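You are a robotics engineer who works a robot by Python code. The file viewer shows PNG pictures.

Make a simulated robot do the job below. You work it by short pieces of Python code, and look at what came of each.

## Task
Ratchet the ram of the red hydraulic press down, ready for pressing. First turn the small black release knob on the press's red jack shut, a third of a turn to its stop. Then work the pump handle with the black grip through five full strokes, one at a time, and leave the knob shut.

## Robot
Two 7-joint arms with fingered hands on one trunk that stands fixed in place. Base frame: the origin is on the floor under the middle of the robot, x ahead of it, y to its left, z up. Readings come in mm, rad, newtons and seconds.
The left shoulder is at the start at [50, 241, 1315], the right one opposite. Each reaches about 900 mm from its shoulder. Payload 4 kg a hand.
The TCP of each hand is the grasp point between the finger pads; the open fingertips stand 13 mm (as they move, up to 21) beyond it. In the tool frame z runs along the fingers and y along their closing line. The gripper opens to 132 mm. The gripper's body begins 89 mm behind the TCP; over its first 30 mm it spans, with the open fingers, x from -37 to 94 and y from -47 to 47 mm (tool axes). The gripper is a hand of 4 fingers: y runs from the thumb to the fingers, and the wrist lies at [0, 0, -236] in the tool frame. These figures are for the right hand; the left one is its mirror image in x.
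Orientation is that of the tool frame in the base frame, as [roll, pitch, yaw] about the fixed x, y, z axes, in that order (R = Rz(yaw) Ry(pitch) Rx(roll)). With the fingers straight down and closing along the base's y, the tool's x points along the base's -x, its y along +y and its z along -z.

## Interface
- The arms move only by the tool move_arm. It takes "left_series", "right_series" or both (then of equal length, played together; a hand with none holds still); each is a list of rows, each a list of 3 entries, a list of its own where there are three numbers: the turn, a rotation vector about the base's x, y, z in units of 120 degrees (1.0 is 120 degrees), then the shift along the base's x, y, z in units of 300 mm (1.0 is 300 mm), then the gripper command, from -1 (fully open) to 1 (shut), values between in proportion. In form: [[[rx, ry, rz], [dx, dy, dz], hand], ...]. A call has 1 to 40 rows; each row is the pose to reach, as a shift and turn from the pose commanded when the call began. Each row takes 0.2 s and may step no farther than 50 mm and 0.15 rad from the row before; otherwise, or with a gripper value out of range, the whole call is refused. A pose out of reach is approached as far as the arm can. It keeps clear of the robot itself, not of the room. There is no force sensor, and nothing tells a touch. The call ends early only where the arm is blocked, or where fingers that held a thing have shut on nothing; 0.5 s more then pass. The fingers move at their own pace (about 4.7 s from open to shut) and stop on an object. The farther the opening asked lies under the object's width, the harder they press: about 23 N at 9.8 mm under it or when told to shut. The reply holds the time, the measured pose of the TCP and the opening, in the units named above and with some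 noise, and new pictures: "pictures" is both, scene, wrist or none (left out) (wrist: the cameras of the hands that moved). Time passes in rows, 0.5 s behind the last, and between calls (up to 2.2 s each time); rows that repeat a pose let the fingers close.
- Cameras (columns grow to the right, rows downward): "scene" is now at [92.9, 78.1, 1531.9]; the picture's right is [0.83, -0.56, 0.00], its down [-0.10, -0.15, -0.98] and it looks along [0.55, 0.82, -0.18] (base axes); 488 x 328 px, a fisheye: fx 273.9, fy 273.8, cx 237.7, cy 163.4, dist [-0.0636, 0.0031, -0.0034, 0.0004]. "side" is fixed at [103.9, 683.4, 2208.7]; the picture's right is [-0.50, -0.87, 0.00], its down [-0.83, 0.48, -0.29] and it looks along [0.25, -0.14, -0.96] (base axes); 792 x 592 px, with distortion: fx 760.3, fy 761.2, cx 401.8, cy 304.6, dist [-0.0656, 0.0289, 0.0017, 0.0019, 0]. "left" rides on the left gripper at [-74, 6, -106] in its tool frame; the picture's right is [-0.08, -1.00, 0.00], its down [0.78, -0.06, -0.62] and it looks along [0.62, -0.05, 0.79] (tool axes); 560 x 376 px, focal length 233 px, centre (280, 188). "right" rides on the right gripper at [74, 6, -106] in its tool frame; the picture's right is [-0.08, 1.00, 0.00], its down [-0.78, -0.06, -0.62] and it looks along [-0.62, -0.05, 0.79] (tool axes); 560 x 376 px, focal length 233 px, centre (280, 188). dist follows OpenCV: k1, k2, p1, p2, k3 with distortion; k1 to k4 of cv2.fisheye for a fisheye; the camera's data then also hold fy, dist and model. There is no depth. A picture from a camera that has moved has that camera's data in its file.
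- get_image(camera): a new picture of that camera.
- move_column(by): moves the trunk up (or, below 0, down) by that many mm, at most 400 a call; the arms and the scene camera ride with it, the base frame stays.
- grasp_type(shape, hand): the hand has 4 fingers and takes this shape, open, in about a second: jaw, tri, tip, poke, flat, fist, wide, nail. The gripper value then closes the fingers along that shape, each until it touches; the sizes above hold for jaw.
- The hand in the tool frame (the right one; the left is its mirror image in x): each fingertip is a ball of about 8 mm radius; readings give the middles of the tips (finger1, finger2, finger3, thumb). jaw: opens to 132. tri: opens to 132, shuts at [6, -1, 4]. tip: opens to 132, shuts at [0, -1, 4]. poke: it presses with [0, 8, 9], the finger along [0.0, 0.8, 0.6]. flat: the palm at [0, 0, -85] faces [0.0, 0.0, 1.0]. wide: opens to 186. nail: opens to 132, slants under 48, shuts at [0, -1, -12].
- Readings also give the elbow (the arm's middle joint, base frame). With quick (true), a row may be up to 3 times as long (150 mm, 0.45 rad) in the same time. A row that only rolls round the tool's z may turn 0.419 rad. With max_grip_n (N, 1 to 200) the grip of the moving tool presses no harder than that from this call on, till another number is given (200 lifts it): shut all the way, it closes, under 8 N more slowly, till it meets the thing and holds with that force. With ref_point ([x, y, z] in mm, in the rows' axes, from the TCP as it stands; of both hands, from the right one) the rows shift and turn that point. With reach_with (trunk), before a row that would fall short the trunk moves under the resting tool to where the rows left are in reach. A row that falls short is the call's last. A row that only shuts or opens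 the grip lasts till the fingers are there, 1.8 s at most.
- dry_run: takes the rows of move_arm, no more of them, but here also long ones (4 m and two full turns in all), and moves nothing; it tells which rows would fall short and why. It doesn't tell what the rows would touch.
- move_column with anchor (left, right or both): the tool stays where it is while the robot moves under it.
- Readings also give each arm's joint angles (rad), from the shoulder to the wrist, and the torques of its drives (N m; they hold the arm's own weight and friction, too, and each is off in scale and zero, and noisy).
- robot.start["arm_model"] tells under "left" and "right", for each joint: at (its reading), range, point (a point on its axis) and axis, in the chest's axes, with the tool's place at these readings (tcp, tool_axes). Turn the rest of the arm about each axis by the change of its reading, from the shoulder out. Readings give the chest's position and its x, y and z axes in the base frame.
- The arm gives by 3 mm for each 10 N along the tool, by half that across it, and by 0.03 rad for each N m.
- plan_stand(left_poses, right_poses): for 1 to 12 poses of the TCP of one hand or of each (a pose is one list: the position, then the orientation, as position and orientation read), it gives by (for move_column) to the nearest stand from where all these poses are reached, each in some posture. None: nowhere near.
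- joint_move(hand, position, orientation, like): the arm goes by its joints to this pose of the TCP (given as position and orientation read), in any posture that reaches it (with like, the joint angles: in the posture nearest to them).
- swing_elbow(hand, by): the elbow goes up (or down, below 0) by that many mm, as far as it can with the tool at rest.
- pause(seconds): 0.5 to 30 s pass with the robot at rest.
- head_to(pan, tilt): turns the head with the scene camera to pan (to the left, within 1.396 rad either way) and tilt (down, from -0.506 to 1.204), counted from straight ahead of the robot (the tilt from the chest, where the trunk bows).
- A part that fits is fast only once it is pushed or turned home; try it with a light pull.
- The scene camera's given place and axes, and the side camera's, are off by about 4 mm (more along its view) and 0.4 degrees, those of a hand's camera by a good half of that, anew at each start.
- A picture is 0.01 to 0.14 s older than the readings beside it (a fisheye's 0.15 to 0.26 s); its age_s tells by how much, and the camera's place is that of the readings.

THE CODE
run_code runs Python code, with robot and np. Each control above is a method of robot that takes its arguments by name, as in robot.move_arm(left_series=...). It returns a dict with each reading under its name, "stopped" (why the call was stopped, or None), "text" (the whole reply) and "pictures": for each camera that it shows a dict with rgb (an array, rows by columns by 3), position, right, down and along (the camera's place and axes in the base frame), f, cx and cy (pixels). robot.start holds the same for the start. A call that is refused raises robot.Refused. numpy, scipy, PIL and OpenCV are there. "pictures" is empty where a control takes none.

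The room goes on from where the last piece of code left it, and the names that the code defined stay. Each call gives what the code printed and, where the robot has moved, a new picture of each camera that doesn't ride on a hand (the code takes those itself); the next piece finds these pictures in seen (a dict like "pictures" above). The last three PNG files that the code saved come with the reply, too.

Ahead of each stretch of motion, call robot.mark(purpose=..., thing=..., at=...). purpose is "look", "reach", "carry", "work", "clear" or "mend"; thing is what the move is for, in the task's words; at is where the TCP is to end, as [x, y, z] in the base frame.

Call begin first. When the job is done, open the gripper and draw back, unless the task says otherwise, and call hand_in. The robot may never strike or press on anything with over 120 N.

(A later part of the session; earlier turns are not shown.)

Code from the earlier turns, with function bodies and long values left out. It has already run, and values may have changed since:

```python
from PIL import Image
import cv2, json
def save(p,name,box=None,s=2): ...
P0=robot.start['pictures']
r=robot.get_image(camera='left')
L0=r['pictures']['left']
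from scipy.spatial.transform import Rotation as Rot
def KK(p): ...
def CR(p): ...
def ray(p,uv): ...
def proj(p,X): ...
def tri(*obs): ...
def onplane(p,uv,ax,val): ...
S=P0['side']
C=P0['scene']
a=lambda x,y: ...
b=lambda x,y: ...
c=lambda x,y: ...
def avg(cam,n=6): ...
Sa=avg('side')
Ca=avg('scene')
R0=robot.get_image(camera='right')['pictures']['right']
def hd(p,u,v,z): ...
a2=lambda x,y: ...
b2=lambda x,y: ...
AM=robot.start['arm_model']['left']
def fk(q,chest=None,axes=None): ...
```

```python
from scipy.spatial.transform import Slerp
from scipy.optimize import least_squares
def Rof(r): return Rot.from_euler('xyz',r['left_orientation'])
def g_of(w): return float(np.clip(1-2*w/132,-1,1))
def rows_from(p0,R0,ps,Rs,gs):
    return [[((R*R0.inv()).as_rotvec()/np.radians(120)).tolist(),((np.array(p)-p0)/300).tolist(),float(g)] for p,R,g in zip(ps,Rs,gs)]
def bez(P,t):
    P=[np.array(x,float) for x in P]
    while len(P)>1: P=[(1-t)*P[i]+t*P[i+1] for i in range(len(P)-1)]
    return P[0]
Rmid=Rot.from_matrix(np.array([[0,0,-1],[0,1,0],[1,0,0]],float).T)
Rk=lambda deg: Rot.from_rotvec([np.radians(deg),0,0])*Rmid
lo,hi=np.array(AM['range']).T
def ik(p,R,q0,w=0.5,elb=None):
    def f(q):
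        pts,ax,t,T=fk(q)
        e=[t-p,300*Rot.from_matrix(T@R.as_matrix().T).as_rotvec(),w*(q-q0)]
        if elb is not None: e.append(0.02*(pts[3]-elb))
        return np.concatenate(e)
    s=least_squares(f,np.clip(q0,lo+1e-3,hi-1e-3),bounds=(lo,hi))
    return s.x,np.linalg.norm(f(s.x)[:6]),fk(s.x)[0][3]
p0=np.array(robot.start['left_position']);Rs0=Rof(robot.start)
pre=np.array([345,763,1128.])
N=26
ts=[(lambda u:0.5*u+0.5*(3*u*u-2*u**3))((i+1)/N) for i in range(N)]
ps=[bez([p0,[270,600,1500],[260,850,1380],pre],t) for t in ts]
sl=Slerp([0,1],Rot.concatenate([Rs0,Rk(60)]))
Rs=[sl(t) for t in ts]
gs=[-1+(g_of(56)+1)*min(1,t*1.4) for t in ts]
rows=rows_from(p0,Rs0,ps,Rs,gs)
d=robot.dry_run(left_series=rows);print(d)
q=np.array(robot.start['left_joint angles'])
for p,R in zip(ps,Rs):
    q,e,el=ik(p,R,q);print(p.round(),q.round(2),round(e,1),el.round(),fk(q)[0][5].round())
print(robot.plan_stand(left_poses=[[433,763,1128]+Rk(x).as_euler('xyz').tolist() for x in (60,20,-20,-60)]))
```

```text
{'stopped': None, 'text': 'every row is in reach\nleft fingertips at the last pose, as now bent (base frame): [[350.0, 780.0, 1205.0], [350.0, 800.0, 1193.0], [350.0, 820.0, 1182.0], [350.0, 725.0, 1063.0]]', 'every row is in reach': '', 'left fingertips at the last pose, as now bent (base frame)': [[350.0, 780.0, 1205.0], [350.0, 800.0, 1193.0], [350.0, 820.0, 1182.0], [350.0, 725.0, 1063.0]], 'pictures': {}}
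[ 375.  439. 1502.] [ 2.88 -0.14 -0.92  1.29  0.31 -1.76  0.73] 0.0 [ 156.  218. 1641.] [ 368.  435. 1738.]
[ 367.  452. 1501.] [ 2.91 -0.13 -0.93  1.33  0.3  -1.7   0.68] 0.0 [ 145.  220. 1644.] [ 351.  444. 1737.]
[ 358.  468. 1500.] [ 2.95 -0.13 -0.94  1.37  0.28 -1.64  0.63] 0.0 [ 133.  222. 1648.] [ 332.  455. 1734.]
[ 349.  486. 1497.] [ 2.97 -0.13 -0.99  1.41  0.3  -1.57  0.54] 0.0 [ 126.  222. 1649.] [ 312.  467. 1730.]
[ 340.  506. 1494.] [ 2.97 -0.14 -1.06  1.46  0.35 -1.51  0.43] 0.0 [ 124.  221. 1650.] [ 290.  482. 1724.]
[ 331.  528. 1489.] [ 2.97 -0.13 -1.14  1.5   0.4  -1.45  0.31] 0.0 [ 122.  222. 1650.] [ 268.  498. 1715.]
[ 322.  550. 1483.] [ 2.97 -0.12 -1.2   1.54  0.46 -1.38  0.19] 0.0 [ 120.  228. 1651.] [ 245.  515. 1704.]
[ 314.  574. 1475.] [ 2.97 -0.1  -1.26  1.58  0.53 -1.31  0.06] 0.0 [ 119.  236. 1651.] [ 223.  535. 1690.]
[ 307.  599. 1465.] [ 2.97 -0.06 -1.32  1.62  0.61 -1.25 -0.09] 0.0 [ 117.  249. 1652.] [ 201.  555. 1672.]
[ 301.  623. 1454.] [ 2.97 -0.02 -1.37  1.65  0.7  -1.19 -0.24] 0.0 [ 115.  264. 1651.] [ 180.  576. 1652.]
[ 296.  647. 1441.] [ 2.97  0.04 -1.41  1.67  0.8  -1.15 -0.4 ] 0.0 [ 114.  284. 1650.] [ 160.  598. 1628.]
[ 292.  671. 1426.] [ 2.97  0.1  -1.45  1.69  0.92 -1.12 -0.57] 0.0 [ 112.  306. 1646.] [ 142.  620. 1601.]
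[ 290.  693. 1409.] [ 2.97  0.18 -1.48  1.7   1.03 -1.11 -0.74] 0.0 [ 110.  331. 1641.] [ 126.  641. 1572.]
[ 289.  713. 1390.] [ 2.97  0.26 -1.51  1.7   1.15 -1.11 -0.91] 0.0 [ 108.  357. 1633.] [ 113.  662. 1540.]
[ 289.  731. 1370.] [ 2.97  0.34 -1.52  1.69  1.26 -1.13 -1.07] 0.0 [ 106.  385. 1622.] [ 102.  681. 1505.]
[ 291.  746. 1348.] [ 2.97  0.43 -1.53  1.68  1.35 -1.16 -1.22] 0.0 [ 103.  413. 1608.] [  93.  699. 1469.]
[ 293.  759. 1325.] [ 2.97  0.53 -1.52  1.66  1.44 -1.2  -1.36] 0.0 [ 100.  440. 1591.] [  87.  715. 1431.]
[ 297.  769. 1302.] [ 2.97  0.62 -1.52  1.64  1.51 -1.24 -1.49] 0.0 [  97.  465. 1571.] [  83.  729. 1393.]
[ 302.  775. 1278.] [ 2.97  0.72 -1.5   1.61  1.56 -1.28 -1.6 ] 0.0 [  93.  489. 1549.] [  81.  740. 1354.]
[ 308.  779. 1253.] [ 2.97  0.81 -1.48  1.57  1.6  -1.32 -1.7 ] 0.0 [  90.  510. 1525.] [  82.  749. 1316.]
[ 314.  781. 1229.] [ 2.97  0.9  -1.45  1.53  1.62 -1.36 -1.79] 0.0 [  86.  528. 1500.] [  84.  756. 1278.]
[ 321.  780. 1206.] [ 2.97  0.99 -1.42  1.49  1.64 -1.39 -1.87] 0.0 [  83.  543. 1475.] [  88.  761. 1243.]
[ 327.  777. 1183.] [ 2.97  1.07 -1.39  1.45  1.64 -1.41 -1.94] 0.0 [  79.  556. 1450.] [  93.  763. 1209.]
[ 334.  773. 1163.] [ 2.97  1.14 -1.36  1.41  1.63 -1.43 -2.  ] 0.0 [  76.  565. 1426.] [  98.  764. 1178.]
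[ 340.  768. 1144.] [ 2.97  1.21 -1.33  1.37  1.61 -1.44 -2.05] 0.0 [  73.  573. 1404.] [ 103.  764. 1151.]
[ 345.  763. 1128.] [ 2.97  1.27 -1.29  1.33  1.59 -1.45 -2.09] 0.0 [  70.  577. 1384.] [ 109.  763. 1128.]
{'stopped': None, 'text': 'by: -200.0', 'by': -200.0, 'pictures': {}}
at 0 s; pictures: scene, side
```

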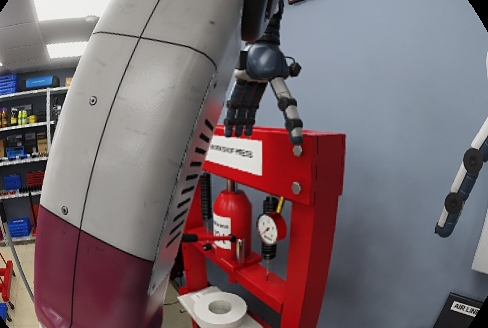

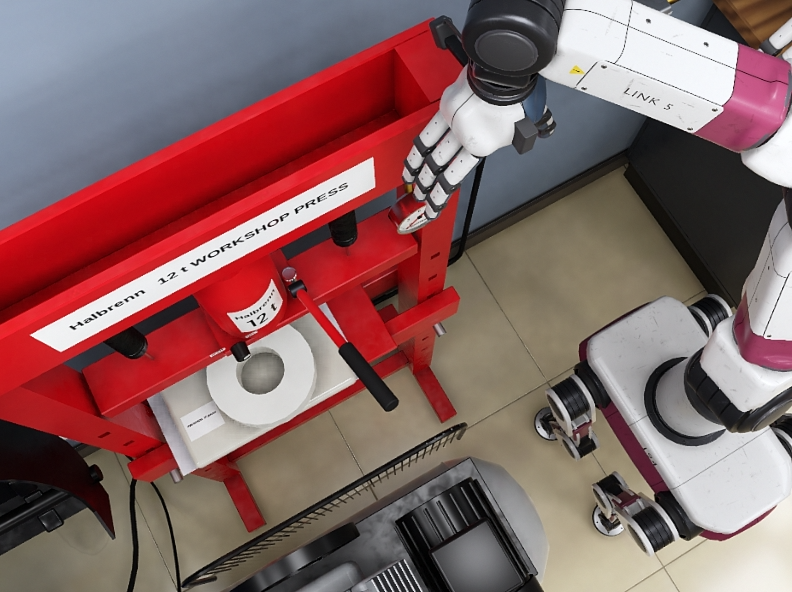

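```python
kn=np.array([433,763,1128.])
ps2=ps+[kn,kn,kn];Rs2=Rs+[Rk(60),Rk(0),Rk(-60)]
print(robot.dry_run(left_series=rows_from(p0,Rs0,ps2,Rs2,gs+[0,0,0]))['text'])
for x in (60,0,-60): print(x,robot.plan_stand(left_poses=[[433,763,1128]+Rk(x).as_euler('xyz').tolist()])['by'])
def segd(A,B,Cc,D):
    s=np.linspace(0,1,40)[:,None]
    return np.linalg.norm((A+(B-A)*s)[:,None]-(Cc+(D-Cc)*s)[None],axis=2).min()
H0=np.array([459,648,1203.]);H1=np.array([242,621,1276.])
rng=np.random.default_rng(0)
for tgt in (kn,pre):
    sols=[]
    for i in range(60):
        q,e,el=ik(tgt,Rk(60),rng.uniform(lo,hi),w=0.05)
        if e<0.5:
            pts=fk(q)[0];sols.append((q,el,min(segd(pts[3],pts[5],H0,H1),segd(pts[1],pts[3],H0,H1))))
    for q,el,dd in sorted(sols,key=lambda s:s[1][2]): print(q.round(2),el.round(),round(dd))
    print()
```

```text
every row is in reach
left fingertips at the last pose, as now bent (base frame): [[438.0, 820.0, 1077.0], [438.0, 800.0, 1065.0], [438.0, 780.0, 1054.0], [438.0, 725.0, 1195.0]]
60 -200.0
0 -200.0
-60 -200.0
[ 0.34  0.59 -1.81  1.24 -1.82 -1.43 -0.74] [ 146.  456. 1062.] 185
[ 0.34  0.59 -1.81  1.24  1.32  1.44  2.4 ] [ 147.  456. 1063.] 185
[ 0.4   0.58 -1.77  1.24  1.24  1.49  2.38] [ 162.  453. 1066.] 182
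[2.97 2.37 0.98 1.24 1.98 0.97 2.36] [  26.  498. 1085.] 196
[2.97 2.37 0.98 1.24 1.98 0.97 2.36] [  26.  498. 1085.] 196
[ 0.6   0.56 -1.62  1.24 -2.14 -1.66 -0.84] [ 207.  448. 1088.] 169
[ 2.83  2.3   0.91  1.24 -0.93 -0.85 -0.87] [   2.  512. 1107.] 196
[2.8  2.29 0.89 1.24 2.26 0.83 2.25] [  -2.  515. 1112.] 196
[-0.38  0.87 -2.27  1.24  2.31  0.81  2.23] [  -7.  518. 1118.] 196
[2.7  2.23 0.84 1.24 2.44 0.77 2.17] [ -15.  525. 1131.] 195
[-0.45  0.91 -2.3   1.24  2.45  0.77  2.16] [ -16.  526. 1132.] 195
[-0.6   1.   -2.36  1.24 -0.39 -0.7  -1.15] [ -28.  540. 1162.] 193
[2.53 2.14 0.78 1.24 2.77 0.69 1.98] [ -29.  541. 1165.] 193
[2.5  2.13 0.77 1.24 2.83 0.69 1.95] [ -30.  544. 1170.] 192
[-0.66  1.03 -2.37  1.24  2.86  0.68  1.92] [ -31.  545. 1174.] 192
[2.48 2.12 0.77 1.24 2.86 0.68 1.92] [ -31.  545. 1174.] 192
[2.48 2.12 0.77 1.24 2.86 0.68 1.92] [ -31.  545. 1174.] 192
[2.48 2.12 0.77 1.24 2.86 0.68 1.92] [ -31.  545. 1174.] 192
[ 2.47  2.11  0.76  1.24 -0.25 -0.68 -1.23] [ -31.  546. 1177.] 191
[ 1.15  0.63 -1.22  1.24  0.22  1.94  1.89] [ 284.  465. 1197.] 106
[-0.95  1.17 -2.4   1.24  0.26 -0.68 -1.55] [ -31.  565. 1228.] 183
[-0.96  1.17 -2.4   1.24 -2.86  0.68  1.58] [ -31.  565. 1230.] 183
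[ 1.32  0.68 -1.11  1.24 -0.06  1.96  1.72] [ 287.  479. 1239.] 81
[ 1.66  1.81  0.9   1.24  0.82 -0.81 -1.86] [  -7.  580. 1290.] 167
[ 1.56  0.79 -0.96  1.24 -0.44  1.9   1.49] [ 273.  502. 1294.] 47
[ 1.42  1.78  1.04  1.24 -2.19  0.86  1.22] [   3.  582. 1305.] 161
[ 1.31  1.76  1.12  1.24  1.   -0.88 -1.94] [   9.  583. 1311.] 158
[ 0.98  1.74  1.34  1.24  1.12 -0.94 -1.98] [  21.  584. 1324.] 151
[ 0.97  1.74  1.35  1.24 -2.02  0.95  1.16] [  22.  584. 1325.] 151
[ 0.96  1.74  1.36  1.24 -2.02  0.95  1.16] [  22.  584. 1325.] 150
[ 0.72  1.74  1.53  1.24 -1.95  0.99  1.14] [  31.  584. 1333.] 146
[ 0.71  1.74  1.54  1.24  1.2  -0.99 -2.01] [  32.  584. 1333.] 145
[ 0.66  1.74  1.58  1.24 -1.93  1.    1.13] [  34.  584. 1335.] 144
[ 0.64  1.74  1.59  1.24  1.21 -1.   -2.01] [  34.  584. 1335.] 144
[ 1.81  0.93 -0.83  1.24  2.35 -1.77 -1.85] [ 237.  528. 1339.] 24
[ 0.37  1.74  1.79  1.24 -1.85  1.05  1.11] [  45.  584. 1343.] 138
[ 0.01  1.77  2.04  1.24 -1.74  1.12  1.09] [  63.  583. 1354.] 128
[-0.03  1.77  2.07  1.24  1.41 -1.13 -2.05] [  66.  582. 1355.] 127
[ 1.97  1.01 -0.78  1.24  2.16 -1.67 -1.93] [ 210.  543. 1357.] 37
[ 2.97  1.35 -0.98  1.24  1.46 -1.17 -2.06] [  75.  581. 1359.] 122
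[ 2.97  1.35 -0.98  1.24  1.46 -1.17 -2.06] [  75.  581. 1359.] 122
[ 2.97  1.35 -0.98  1.24  1.46 -1.17 -2.06] [  75.  581. 1359.] 122
[ 2.97  1.35 -0.98  1.24  1.46 -1.17 -2.06] [  75.  581. 1359.] 122
[-1.15  2.12  2.37  1.24 -1.01  1.65  1.2 ] [ 206.  545. 1359.] 40
[ 2.91  1.35 -0.95  1.24 -1.66  1.18  1.08] [  79.  581. 1361.] 120
[ 2.73  1.31 -0.86  1.24 -1.58  1.24  1.08] [  94.  578. 1366.] 111
[-0.44  1.84  2.29  1.24  1.58 -1.25 -2.06] [  96.  578. 1367.] 109
[ 2.1   1.08 -0.75  1.24 -1.13  1.57  1.16] [ 184.  553. 1367.] 54
[-0.47  1.84  2.31  1.24 -1.54  1.26  1.08] [ 100.  577. 1368.] 107
[-0.89  1.99  2.41  1.24 -1.26  1.48  1.12] [ 158.  562. 1372.] 71
[ 2.46  1.23 -0.76  1.24 -1.42  1.36  1.09] [ 126.  572. 1372.] 92
[ 2.32  1.18 -0.74  1.24 -1.32  1.43  1.11] [ 146.  566. 1373.] 79

[ 0.32  0.58 -1.56  1.33 -1.88 -1.68 -0.73] [ 135.  454. 1057.] 216
[ 2.96  2.5   1.29  1.33 -1.32 -1.23 -0.72] [  10.  469. 1058.] 238
[ 0.45  0.58 -1.49  1.33 -2.02 -1.79 -0.77] [ 165.  455. 1070.] 205
[ 0.49  0.59 -1.46  1.33 -2.07 -1.82 -0.79] [ 174.  456. 1075.] 201
[-0.38  0.69 -1.96  1.33  2.07  1.07  2.35] [ -32.  481. 1081.] 240
[-0.41  0.7  -1.97  1.33 -1.03 -1.04 -0.8 ] [ -38.  484. 1086.] 241
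[ 2.69  2.43  1.15  1.33 -0.98 -1.01 -0.82] [ -44.  486. 1091.] 241
[ 0.6   0.6  -1.4   1.33 -2.21 -1.91 -0.85] [ 196.  459. 1092.] 189
[-0.48  0.72 -2.    1.33 -0.94 -0.99 -0.84] [ -49.  489. 1096.] 241
[2.65 2.42 1.14 1.33 2.21 0.99 2.29] [ -51.  489. 1097.] 241
[ 2.64  2.41  1.13  1.33 -0.92 -0.98 -0.85] [ -53.  490. 1099.] 241
[-0.51  0.73 -2.01  1.33 -0.91 -0.97 -0.86] [ -54.  491. 1100.] 241
[2.51 2.36 1.07 1.33 2.43 0.89 2.19] [ -72.  501. 1124.] 241
[-0.68  0.8  -2.09  1.33 -0.63 -0.87 -1.  ] [ -78.  505. 1134.] 241
[-0.87  0.87 -2.15  1.33 -0.32 -0.79 -1.19] [ -93.  520. 1172.] 241
[2.25 2.26 0.99 1.33 2.86 0.79 1.93] [ -94.  522. 1176.] 240
[2.25 2.26 0.99 1.33 2.86 0.79 1.93] [ -94.  522. 1176.] 240
[2.25 2.26 0.99 1.33 2.86 0.79 1.93] [ -94.  522. 1176.] 240
[2.25 2.26 0.99 1.33 2.86 0.79 1.93] [ -94.  522. 1176.] 240
[2.25 2.26 0.99 1.33 2.86 0.79 1.93] [ -94.  522. 1176.] 240
[-0.89  0.88 -2.15  1.33  2.86  0.79  1.93] [ -94.  522. 1176.] 240
[-0.97  0.92 -2.17  1.33 -0.14 -0.78 -1.3 ] [ -96.  528. 1193.] 240
[ 1.61  2.02  0.97  1.33  0.67 -0.88 -1.8 ] [ -75.  561. 1292.] 228
[ 1.48  1.98  1.    1.33  0.79 -0.92 -1.87] [ -65.  566. 1307.] 224
[ 1.44  1.97  1.01  1.33  0.84 -0.94 -1.89] [ -61.  567. 1312.] 222
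[ 1.73  0.98 -0.95  1.33 -0.73  2.01  1.31] [ 222.  539. 1324.] 55
[ 1.73  0.98 -0.95  1.33 -0.73  2.01  1.31] [ 222.  539. 1324.] 55
[ 1.73  0.98 -0.95  1.33 -0.73  2.01  1.31] [ 222.  539. 1324.] 55
[ 1.85  1.02 -0.94  1.33 -0.86  1.95  1.24] [ 206.  547. 1340.] 65
[ 1.85  1.02 -0.94  1.33  2.28 -1.94 -1.9 ] [ 206.  547. 1340.] 65
[ 1.93  1.05 -0.94  1.33 -0.94  1.9   1.21] [ 195.  551. 1350.] 73
[ 2.03  1.09 -0.95  1.33  2.12 -1.85 -1.97] [ 181.  556. 1358.] 83
[ 0.59  1.86  1.41  1.33 -1.83  1.22  1.08] [   8.  579. 1367.] 192
[ 0.53  1.85  1.44  1.33 -1.81  1.24  1.08] [  12.  579. 1369.] 190
[ 2.2   1.14 -0.98  1.33  1.99 -1.76 -2.02] [ 157.  563. 1371.] 102
[ 0.48  1.85  1.47  1.33 -1.79  1.26  1.07] [  17.  579. 1371.] 188
[ 2.21  1.14 -0.98  1.33 -1.16  1.76  1.12] [ 156.  563. 1371.] 103
[ 0.43  1.85  1.5   1.33 -1.77  1.27  1.07] [  21.  579. 1372.] 186
[ 2.24  1.15 -0.99  1.33 -1.18  1.74  1.11] [ 152.  564. 1373.] 106
[ 2.29  1.16 -1.    1.33 -1.21  1.72  1.11] [ 145.  566. 1375.] 110
[ 0.32  1.85  1.57  1.33  1.41 -1.3  -2.08] [  29.  579. 1375.] 182
[ 2.35  1.18 -1.02  1.33 -1.25  1.69  1.1 ] [ 137.  568. 1378.] 117
[ 0.05  1.85  1.72  1.33  1.51 -1.38 -2.09] [  51.  579. 1381.] 170
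[ 2.5   1.21 -1.07  1.33 -1.34  1.62  1.08] [ 119.  571. 1382.] 129
[-0.07  1.86  1.79  1.33 -1.59  1.42  1.05] [  61.  578. 1383.] 165
[ 2.97  1.27 -1.29  1.33  1.59 -1.45 -2.09] [  70.  577. 1384.] 159
[-0.25  1.88  1.89  1.33 -1.52  1.48  1.06] [  77.  577. 1384.] 155
[ 2.86  1.26 -1.24  1.33  1.64 -1.49 -2.09] [  81.  577. 1384.] 153
[ 2.74  1.25 -1.18  1.33  1.69 -1.53 -2.08] [  93.  575. 1384.] 146
[ 2.77  1.25 -1.19  1.33  1.68 -1.52 -2.08] [  90.  576. 1385.] 148
at 0 s; pictures: scene, side
```

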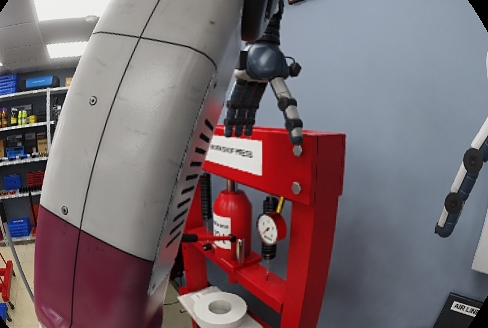

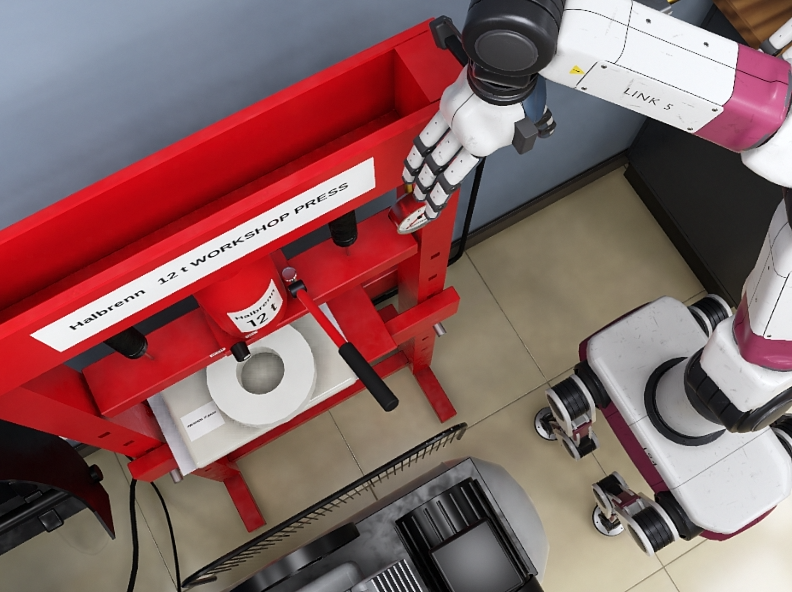

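```python
import warnings; warnings.filterwarnings('ignore')
def show(r):
    for k in ('stopped','clock','left_position','left_orientation','left_grip_width','left_fingertips','left_joint angles','left_joint torques','left_elbow','chest position'): print(k,r.get(k))
gs=[-1+(g_of(50)+1)*min(1,t*1.4) for t in ts]
rows=rows_from(p0,Rs0,ps,Rs,gs)
robot.mark(purpose='reach',thing='small black release knob',at=pre.tolist())
r=robot.move_arm(left_series=rows)
show(r);cp,cR=pre.copy(),Rk(60)
L1=avg('left',4);save(L1,'a.png',None,2)
u=proj(L1,[428,762.5,1128])[0];print(u)
save(L1,'b.png',(int(u[0])-70,int(u[1])-60,int(u[0])+70,int(u[1])+60),8)
```

```text
stopped None
clock 5.8
left_position [345.4, 764.5, 1128.0]
left_orientation [1.568, 0.519, 1.57]
left_grip_width 50.0
left_fingertips [[-23.4, 32.6, 5.4], [-0.2, 33.2, 5.2], [22.6, 33.6, 5.0], [0.3, -35.3, 2.8]]
left_joint angles [2.601, 1.236, -1.107, 1.319, 1.751, -1.581, -2.075]
left_joint torques [3.99, -17.09, 0.31, -3.68, 0.62, -0.8, -0.02]
left_elbow [107.5, 574.1, 1383.2]
chest position [29.5, -0.5, 1313.7]
[282.644 118.681]
at 6 s; pictures: scene, side, a.png, b.png
```

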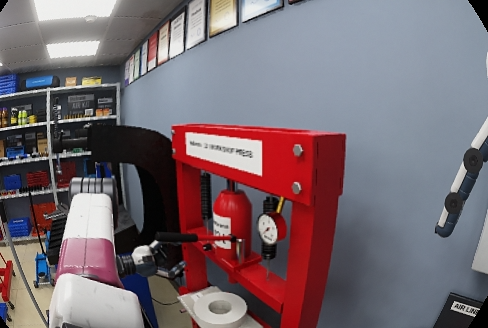

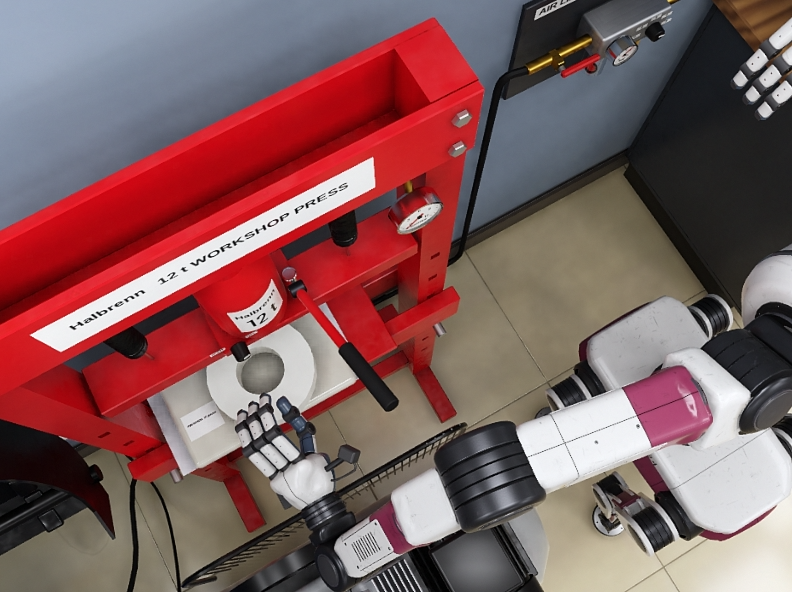

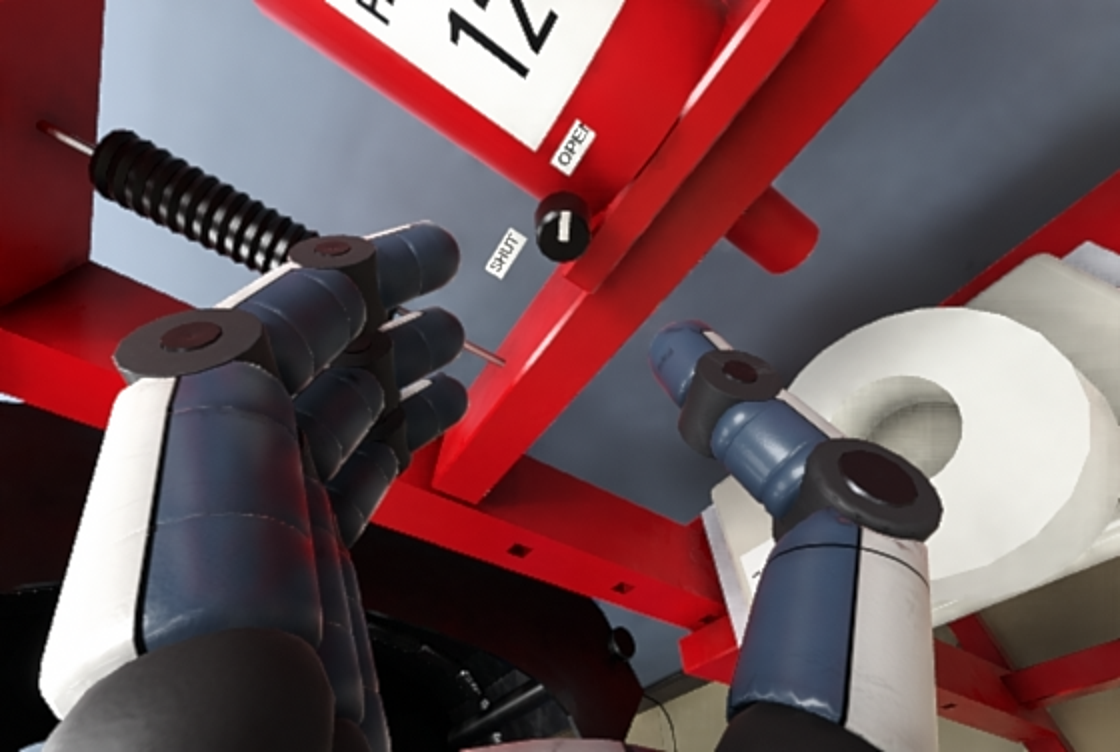

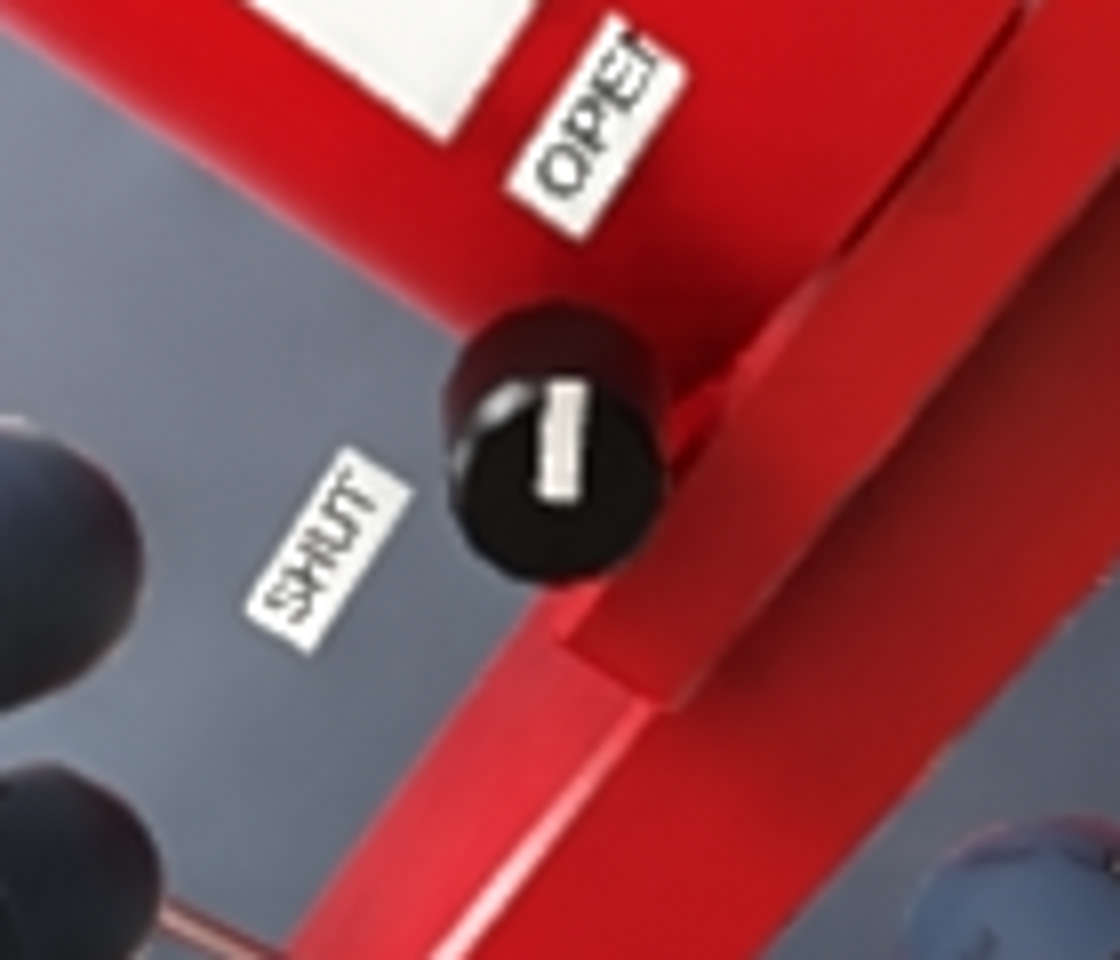

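```python
from PIL import ImageDraw
S1=avg('side');C1=avg('scene')
x0,y0=int(u[0])-70,int(u[1])-60
l=lambda x,y:(x0+(x+.5)/8-.5,y0+(y+.5)/8-.5)
print('pointer',tri((Sa,a2(565,445)),(Ca,b2(235,365)),(L1,l(562,440))),tri((Sa,a2(565,445)),(L1,l(562,440))))
print('face',tri((Sa,a2(527,452)),(L1,l(558,482))))
print('shut',tri((Sa,a2(212,390)),(L1,l(329,550))))
print('base corner low',tri((Sa,a2(320,440)),(L1,l(668,712))))
print('edges',onplane(L1,l(449,480),0,429),onplane(L1,l(667,484),0,429))
def overlay(p,name,pts,rad,box,s):
    im=Image.fromarray(np.asarray(p['rgb']).astype(np.uint8)).crop(box);im=im.resize((im.width*s,im.height*s),Image.BICUBIC);d=ImageDraw.Draw(im)
    for X,rr in zip(pts,rad):
        v=X-p['position'];v/=np.linalg.norm(v);e1=np.cross(v,[.3,.5,.8]);e1/=np.linalg.norm(e1);e2=np.cross(v,e1)
        uv=proj(p,[X]+[X+rr*(np.cos(t)*e1+np.sin(t)*e2) for t in np.linspace(0,6.283,30)])
        uv=(uv-np.array(box[:2])+.5)*s-.5
        d.line([tuple(x) for x in uv[1:]],fill=(0,255,0));d.ellipse([uv[0][0]-2,uv[0][1]-2,uv[0][0]+2,uv[0][1]+2],fill=(0,255,0))
    im.save(name)
def tips(r): return Rof(r).apply(np.array(r['left_fingertips']))+np.array(r['left_position'])
T=tips(r)
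overlay(L1,'a.png',T,[8]*4,(170,80,400,240),5)
overlay(S1,'b.png',T,[8]*4,(220,330,330,450),9)
save(C1,'c.png',(130,200,270,310),8)
```

```text
pointer (array([ 427.3,  758. , 1131.4]), [0.6, 0.6, 0.5]) (array([ 427.5,  758. , 1131.6]), [0.5, 0.5])
face (array([ 429.9,  762.6, 1129. ]), [0.5, 0.5])
shut (array([ 451.6,  791.6, 1142.1]), [0.7, 0.7])
base corner low (array([ 454.5,  787.3, 1094.9]), [0.6, 0.6])
edges [ 429.   769.  1138.6] [ 429.   756.6 1119.6]
at 6 s; pictures: a.png, b.png, c.png
```

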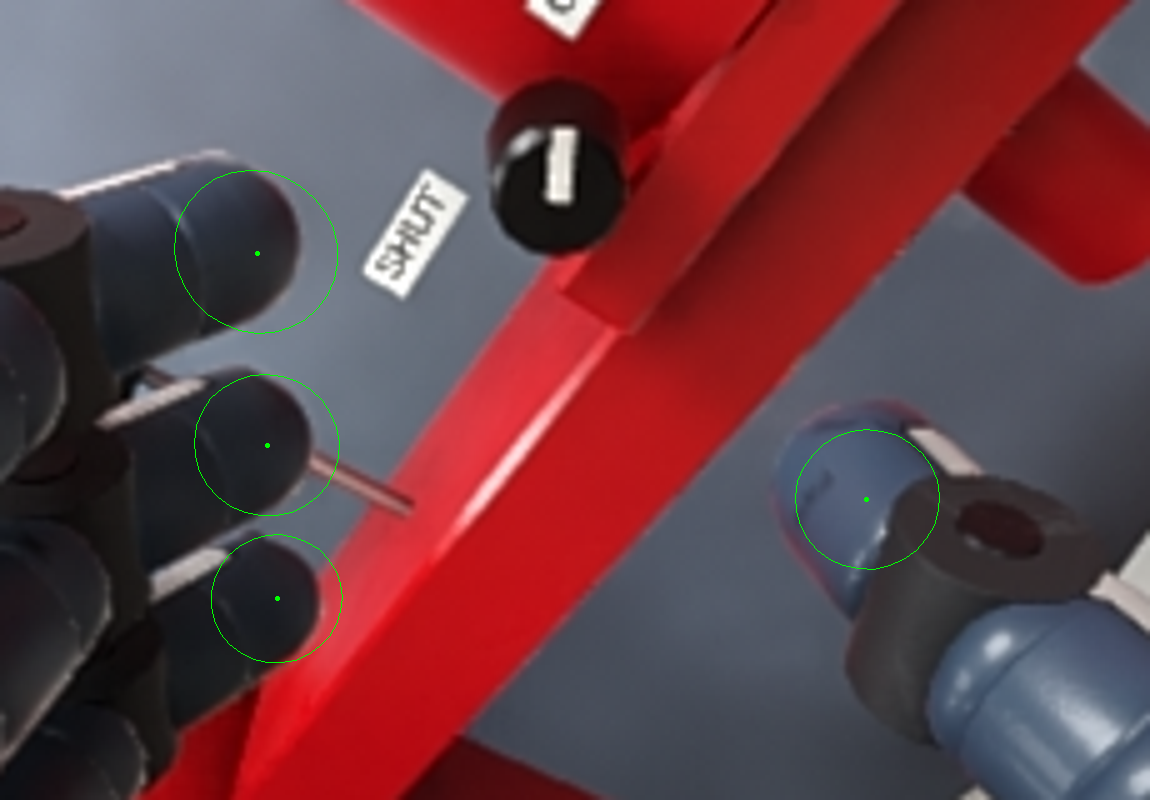

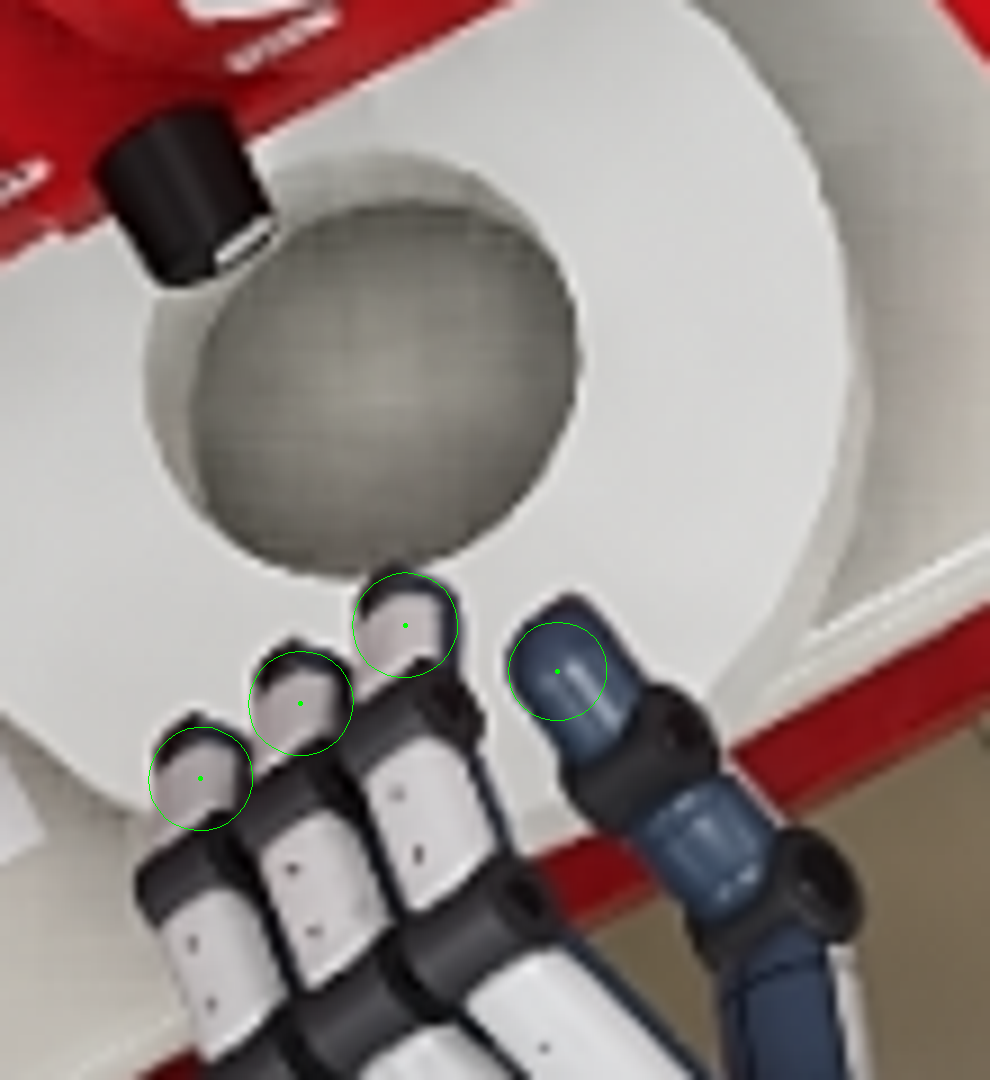

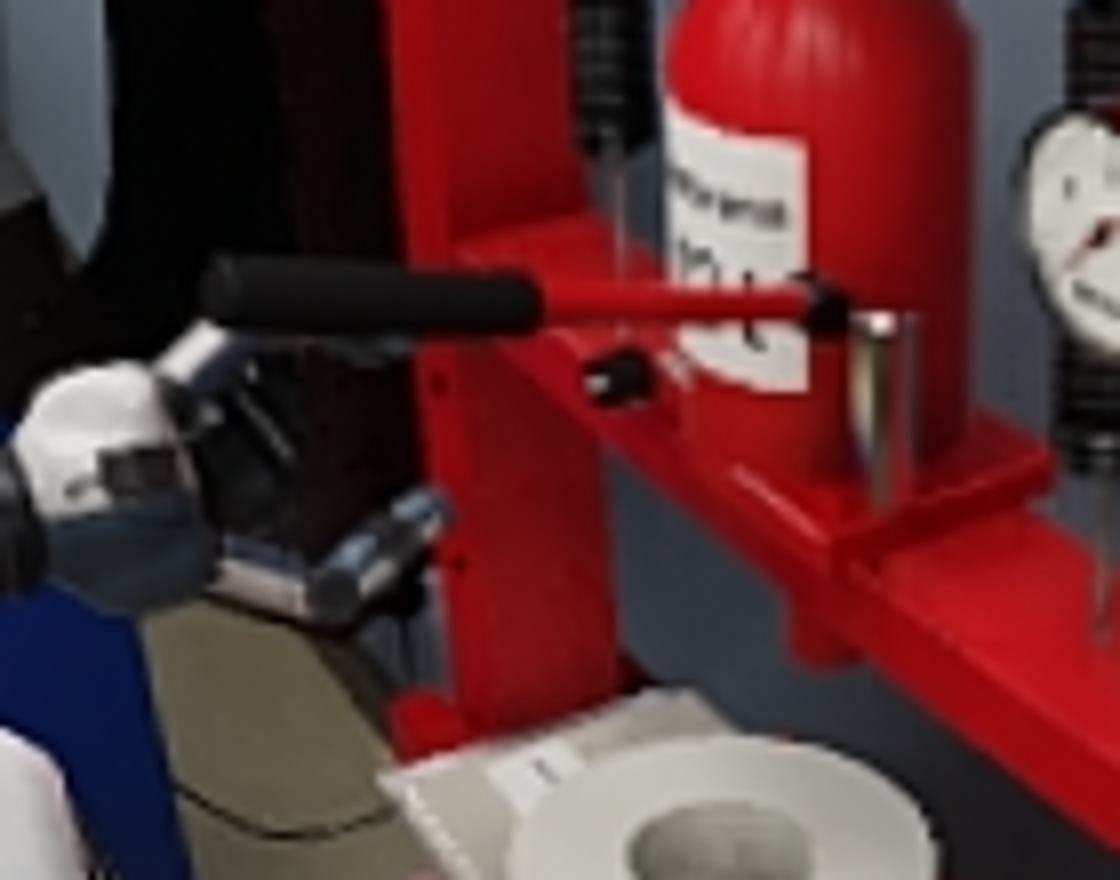

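```python
q=np.array(r['left_joint angles']);print(fk(q,r['chest position'],r['chest axes'])[2])
q2=q
for x in np.linspace(355,434,9):
    q2,e,el=ik(np.array([x,762,1128]),Rk(60),q2)
pts=fk(q2)[0];print(q2,el,segd(pts[3],pts[5],H0,H1),segd(pts[4],pts[5],H0,H1))
c1=lambda x,y:(130+(x+.5)/8-.5,200+(y+.5)/8-.5)
print('end',tri((S,a(927,820)),(C1,c1(218,293))),'start',tri((S,a(742,588)),(C1,c1(530,303))),'pivot',tri((S,a(549,353)),(C1,c1(820,303))))
def ease(N,k=0.7): return [(lambda u:(1-k)*u+k*(3*u*u-2*u**3))((i+1)/N) for i in range(N)]
log=[]
def go(ps,Rs,gs,**kw):
    global cp,cR,r
    r=robot.move_arm(left_series=rows_from(cp,cR,ps,Rs,gs),**kw)
    cp,cR=np.array(ps[-1],float),Rs[-1]
    dp=np.array(r['left_position'])-cp;dr=(Rof(r)*cR.inv()).as_rotvec()
    log.append((cp,cR,r));print('dev',dp,dr,'stopped',r['stopped'])
    return r
tg=np.array([398,761.5,1128.])
robot.mark(purpose='reach',thing='small black release knob',at=[434,762,1128])
ts=ease(4)
go([cp+(tg-cp)*t for t in ts],[Rk(60)]*4,[g_of(50-8*t) for t in ts]);show(r)
pts=fk(np.array(r['left_joint angles']))[0];print(segd(pts[3],pts[5],H0,H1),segd(pts[4],pts[5],H0,H1))
L2=avg('left',4)
overlay(L2,'a.png',list(tips(r))+[np.array([429,762,1128.])],[8]*4+[11.3],(170,80,400,240),5)
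```

```text
[ 345.352  764.261 1127.115]
[ 2.55   1.263 -0.785  1.239  1.665 -1.313 -2.059] [ 114.059  574.317 1371.077] 98.56098207734011 102.55449815657563
end (array([ 241.5,  619.1, 1270.4]), [0.3, 0.3]) start (array([ 343. ,  631.6, 1239. ]), [0.2, 0.2]) pivot (array([ 458.9,  647.8, 1203. ]), [0.0, 0.0])
dev [ 1.   0.1 -0.2] [ 0.005 -0.001 -0.   ] stopped None
stopped None
clock 7.0
left_position [399.0, 761.6, 1127.8]
left_orientation [1.57, 0.519, 1.57]
left_grip_width 41.8
left_fingertips [[-23.7, 29.4, 5.0], [0.7, 28.4, 4.6], [23.0, 28.9, 5.0], [0.2, -29.4, 3.8]]
left_joint angles [2.587, 1.244, -0.929, 1.288, 1.705, -1.419, -2.077]
left_joint torques [5.26, -16.46, 1.56, -3.86, 0.61, -0.93, -0.11]
left_elbow [112.0, 572.2, 1379.5]
chest position [29.5, -0.3, 1313.7]
113.50109526429026 116.38515050691348
at 7 s; pictures: scene, side, a.png
```

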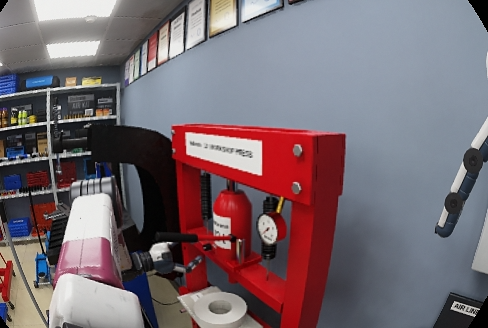

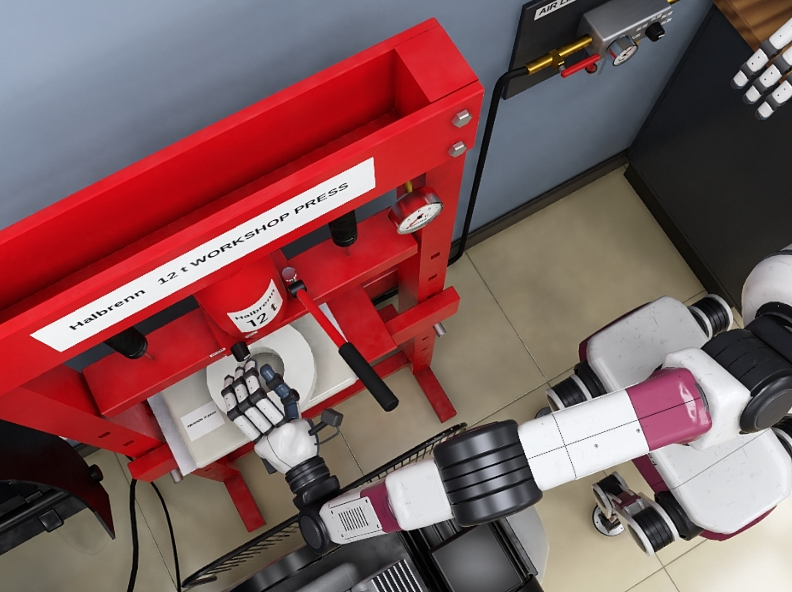

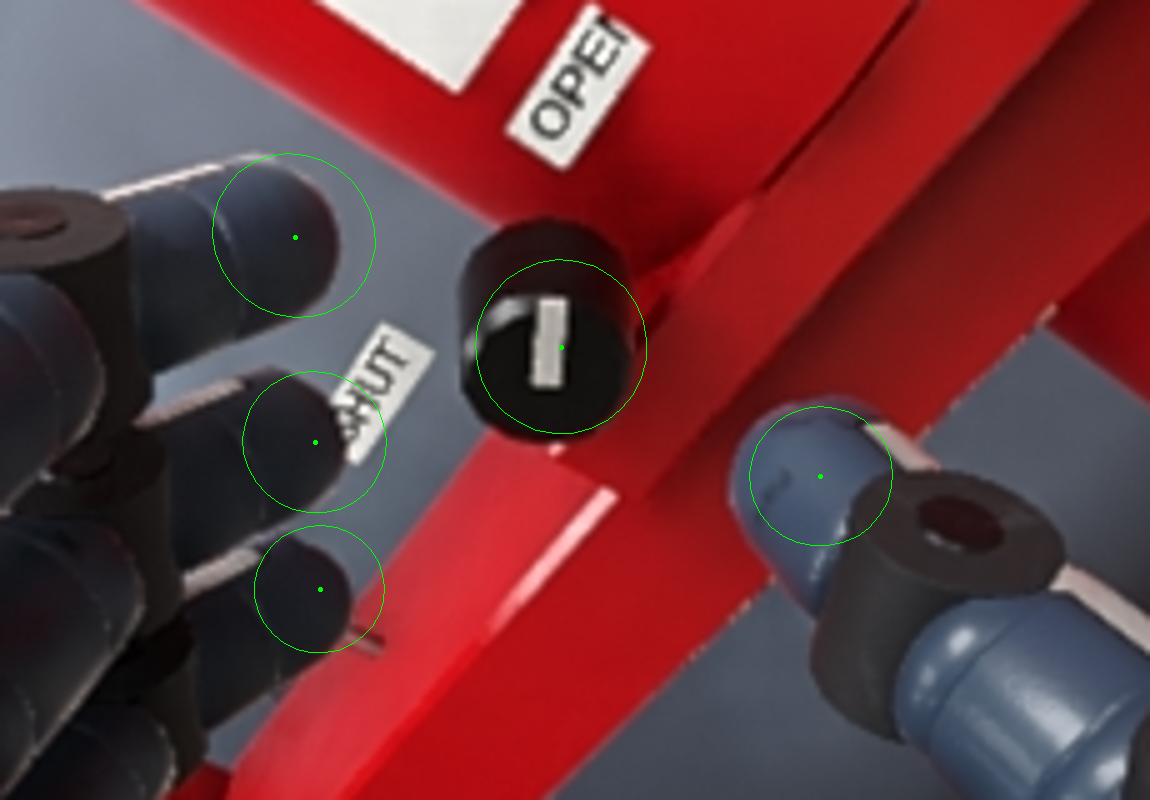

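```python
tg=np.array([432.5,761.7,1127.6])
robot.mark(purpose='reach',thing='small black release knob',at=tg.tolist())
ts=ease(4)
go([cp+(tg-cp)*t for t in ts]+[tg],[Rk(60)]*5,[g_of(42-6*t) for t in ts]+[g_of(11)]);show(r)
L3=avg('left',4);S3=avg('side',4)
save(L3,'a.png',(170,80,400,240),5);save(S3,'b.png',(190,310,310,430),8)
```

```text
dev [ 0.8 -0.5 -2. ] [0.001 0.004 0.   ] stopped None
stopped None
clock 9.3
left_position [433.3, 761.2, 1125.6]
left_orientation [1.575, 0.523, 1.573]
left_grip_width 16.8
left_fingertips [[-23.5, 6.8, 1.6], [0.2, 17.8, 5.0], [23.2, 7.0, 1.9], [0.3, -15.2, 2.4]]
left_joint angles [2.562, 1.271, -0.789, 1.244, 1.656, -1.309, -2.07]
left_joint torques [8.25, -17.73, 3.06, -6.54, 2.01, -1.66, -0.11]
left_elbow [113.7, 575.9, 1370.2]
chest position [30.9, -0.6, 1314.9]
at 9 s; pictures: scene, side, a.png, b.png
```

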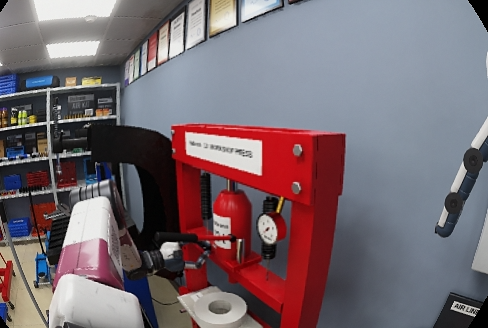

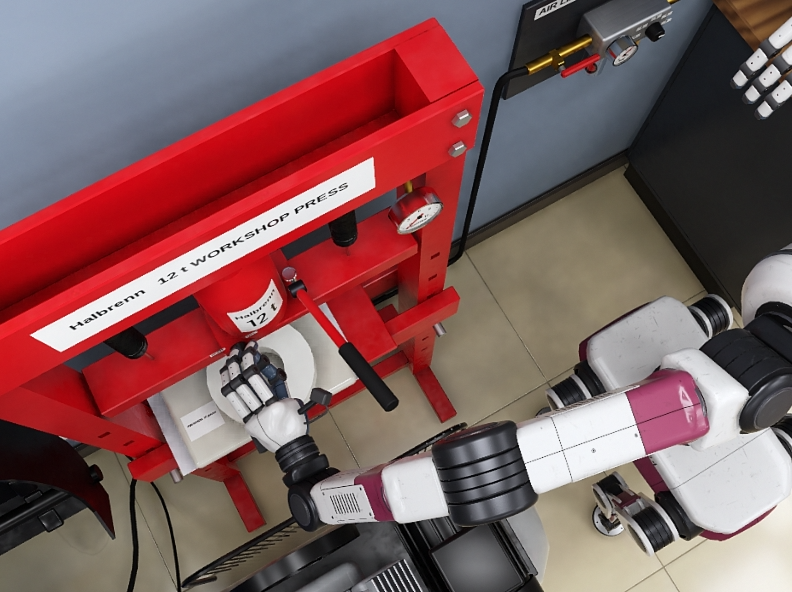

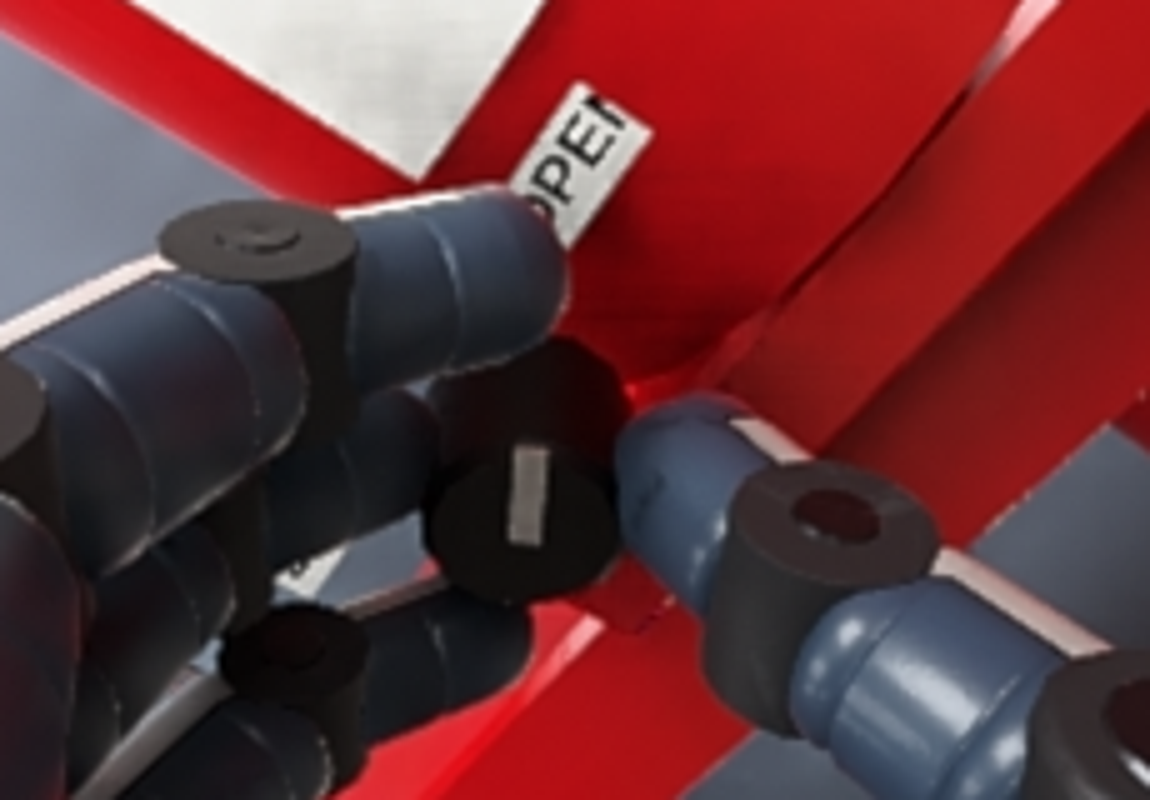

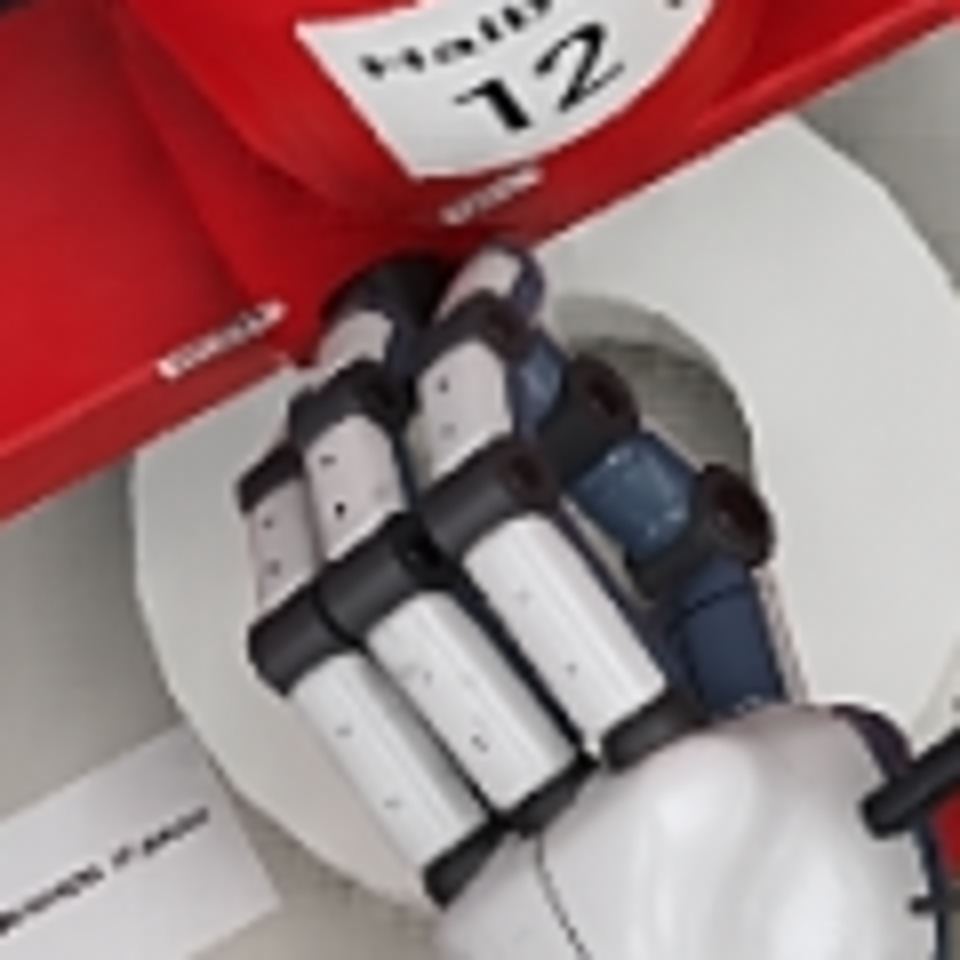

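```python
robot.mark(purpose='work',thing='small black release knob',at=tg.tolist())
ts=ease(14)
go([tg+np.array([0,0,-0.4*t]) for t in ts],[Rk(60-125*t) for t in ts],[g_of(11)]*14);show(r)
L4=avg('left',4);S4=avg('side',4)
def rect(p,name,x,cy=762,cz=1128,half=50,s=9):
    g=np.linspace(-half,half,2*half*s)
    Y,Z=np.meshgrid(cy-g,cz-g);X=np.stack([np.full_like(Y,x),Y,Z],-1).reshape(-1,3)
    c=(X-p['position'])@CR(p);uv=(c[:,:2]/c[:,2:]*p['f']+[p['cx'],p['cy']]).reshape(len(g),len(g),2).astype(np.float32)
    im=cv2.remap(np.asarray(p['rgb']).astype(np.uint8),uv[...,0],uv[...,1],cv2.INTER_CUBIC)
    if name: Image.fromarray(im).save(name)
    return im
save(L4,'a.png',(170,80,400,240),5)
Image.fromarray(np.hstack([rect(L3,None,428,s=6),rect(L4,None,428,s=6)])).save('b.png')
```

```text
dev [-0.9  3.   1.5] [-0.001  0.     0.007] stopped None
stopped None
clock 12.6
left_position [431.6, 764.7, 1128.7]
left_orientation [-1.571, 0.435, -1.564]
left_grip_width 14.1
left_fingertips [[-22.6, 10.7, 4.4], [0.0, 21.6, 5.4], [23.1, 11.4, 3.8], [0.9, -16.6, 2.3]]
left_joint angles [2.606, 1.279, -0.808, 1.239, 1.641, -1.29, 0.119]
left_joint torques [6.33, -16.62, 3.79, -1.01, -1.24, -1.55, -0.12]
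left_elbow [106.4, 572.3, 1370.2]
chest position [30.1, 1.5, 1315.1]
at 13 s; pictures: scene, side, a.png, b.png
```

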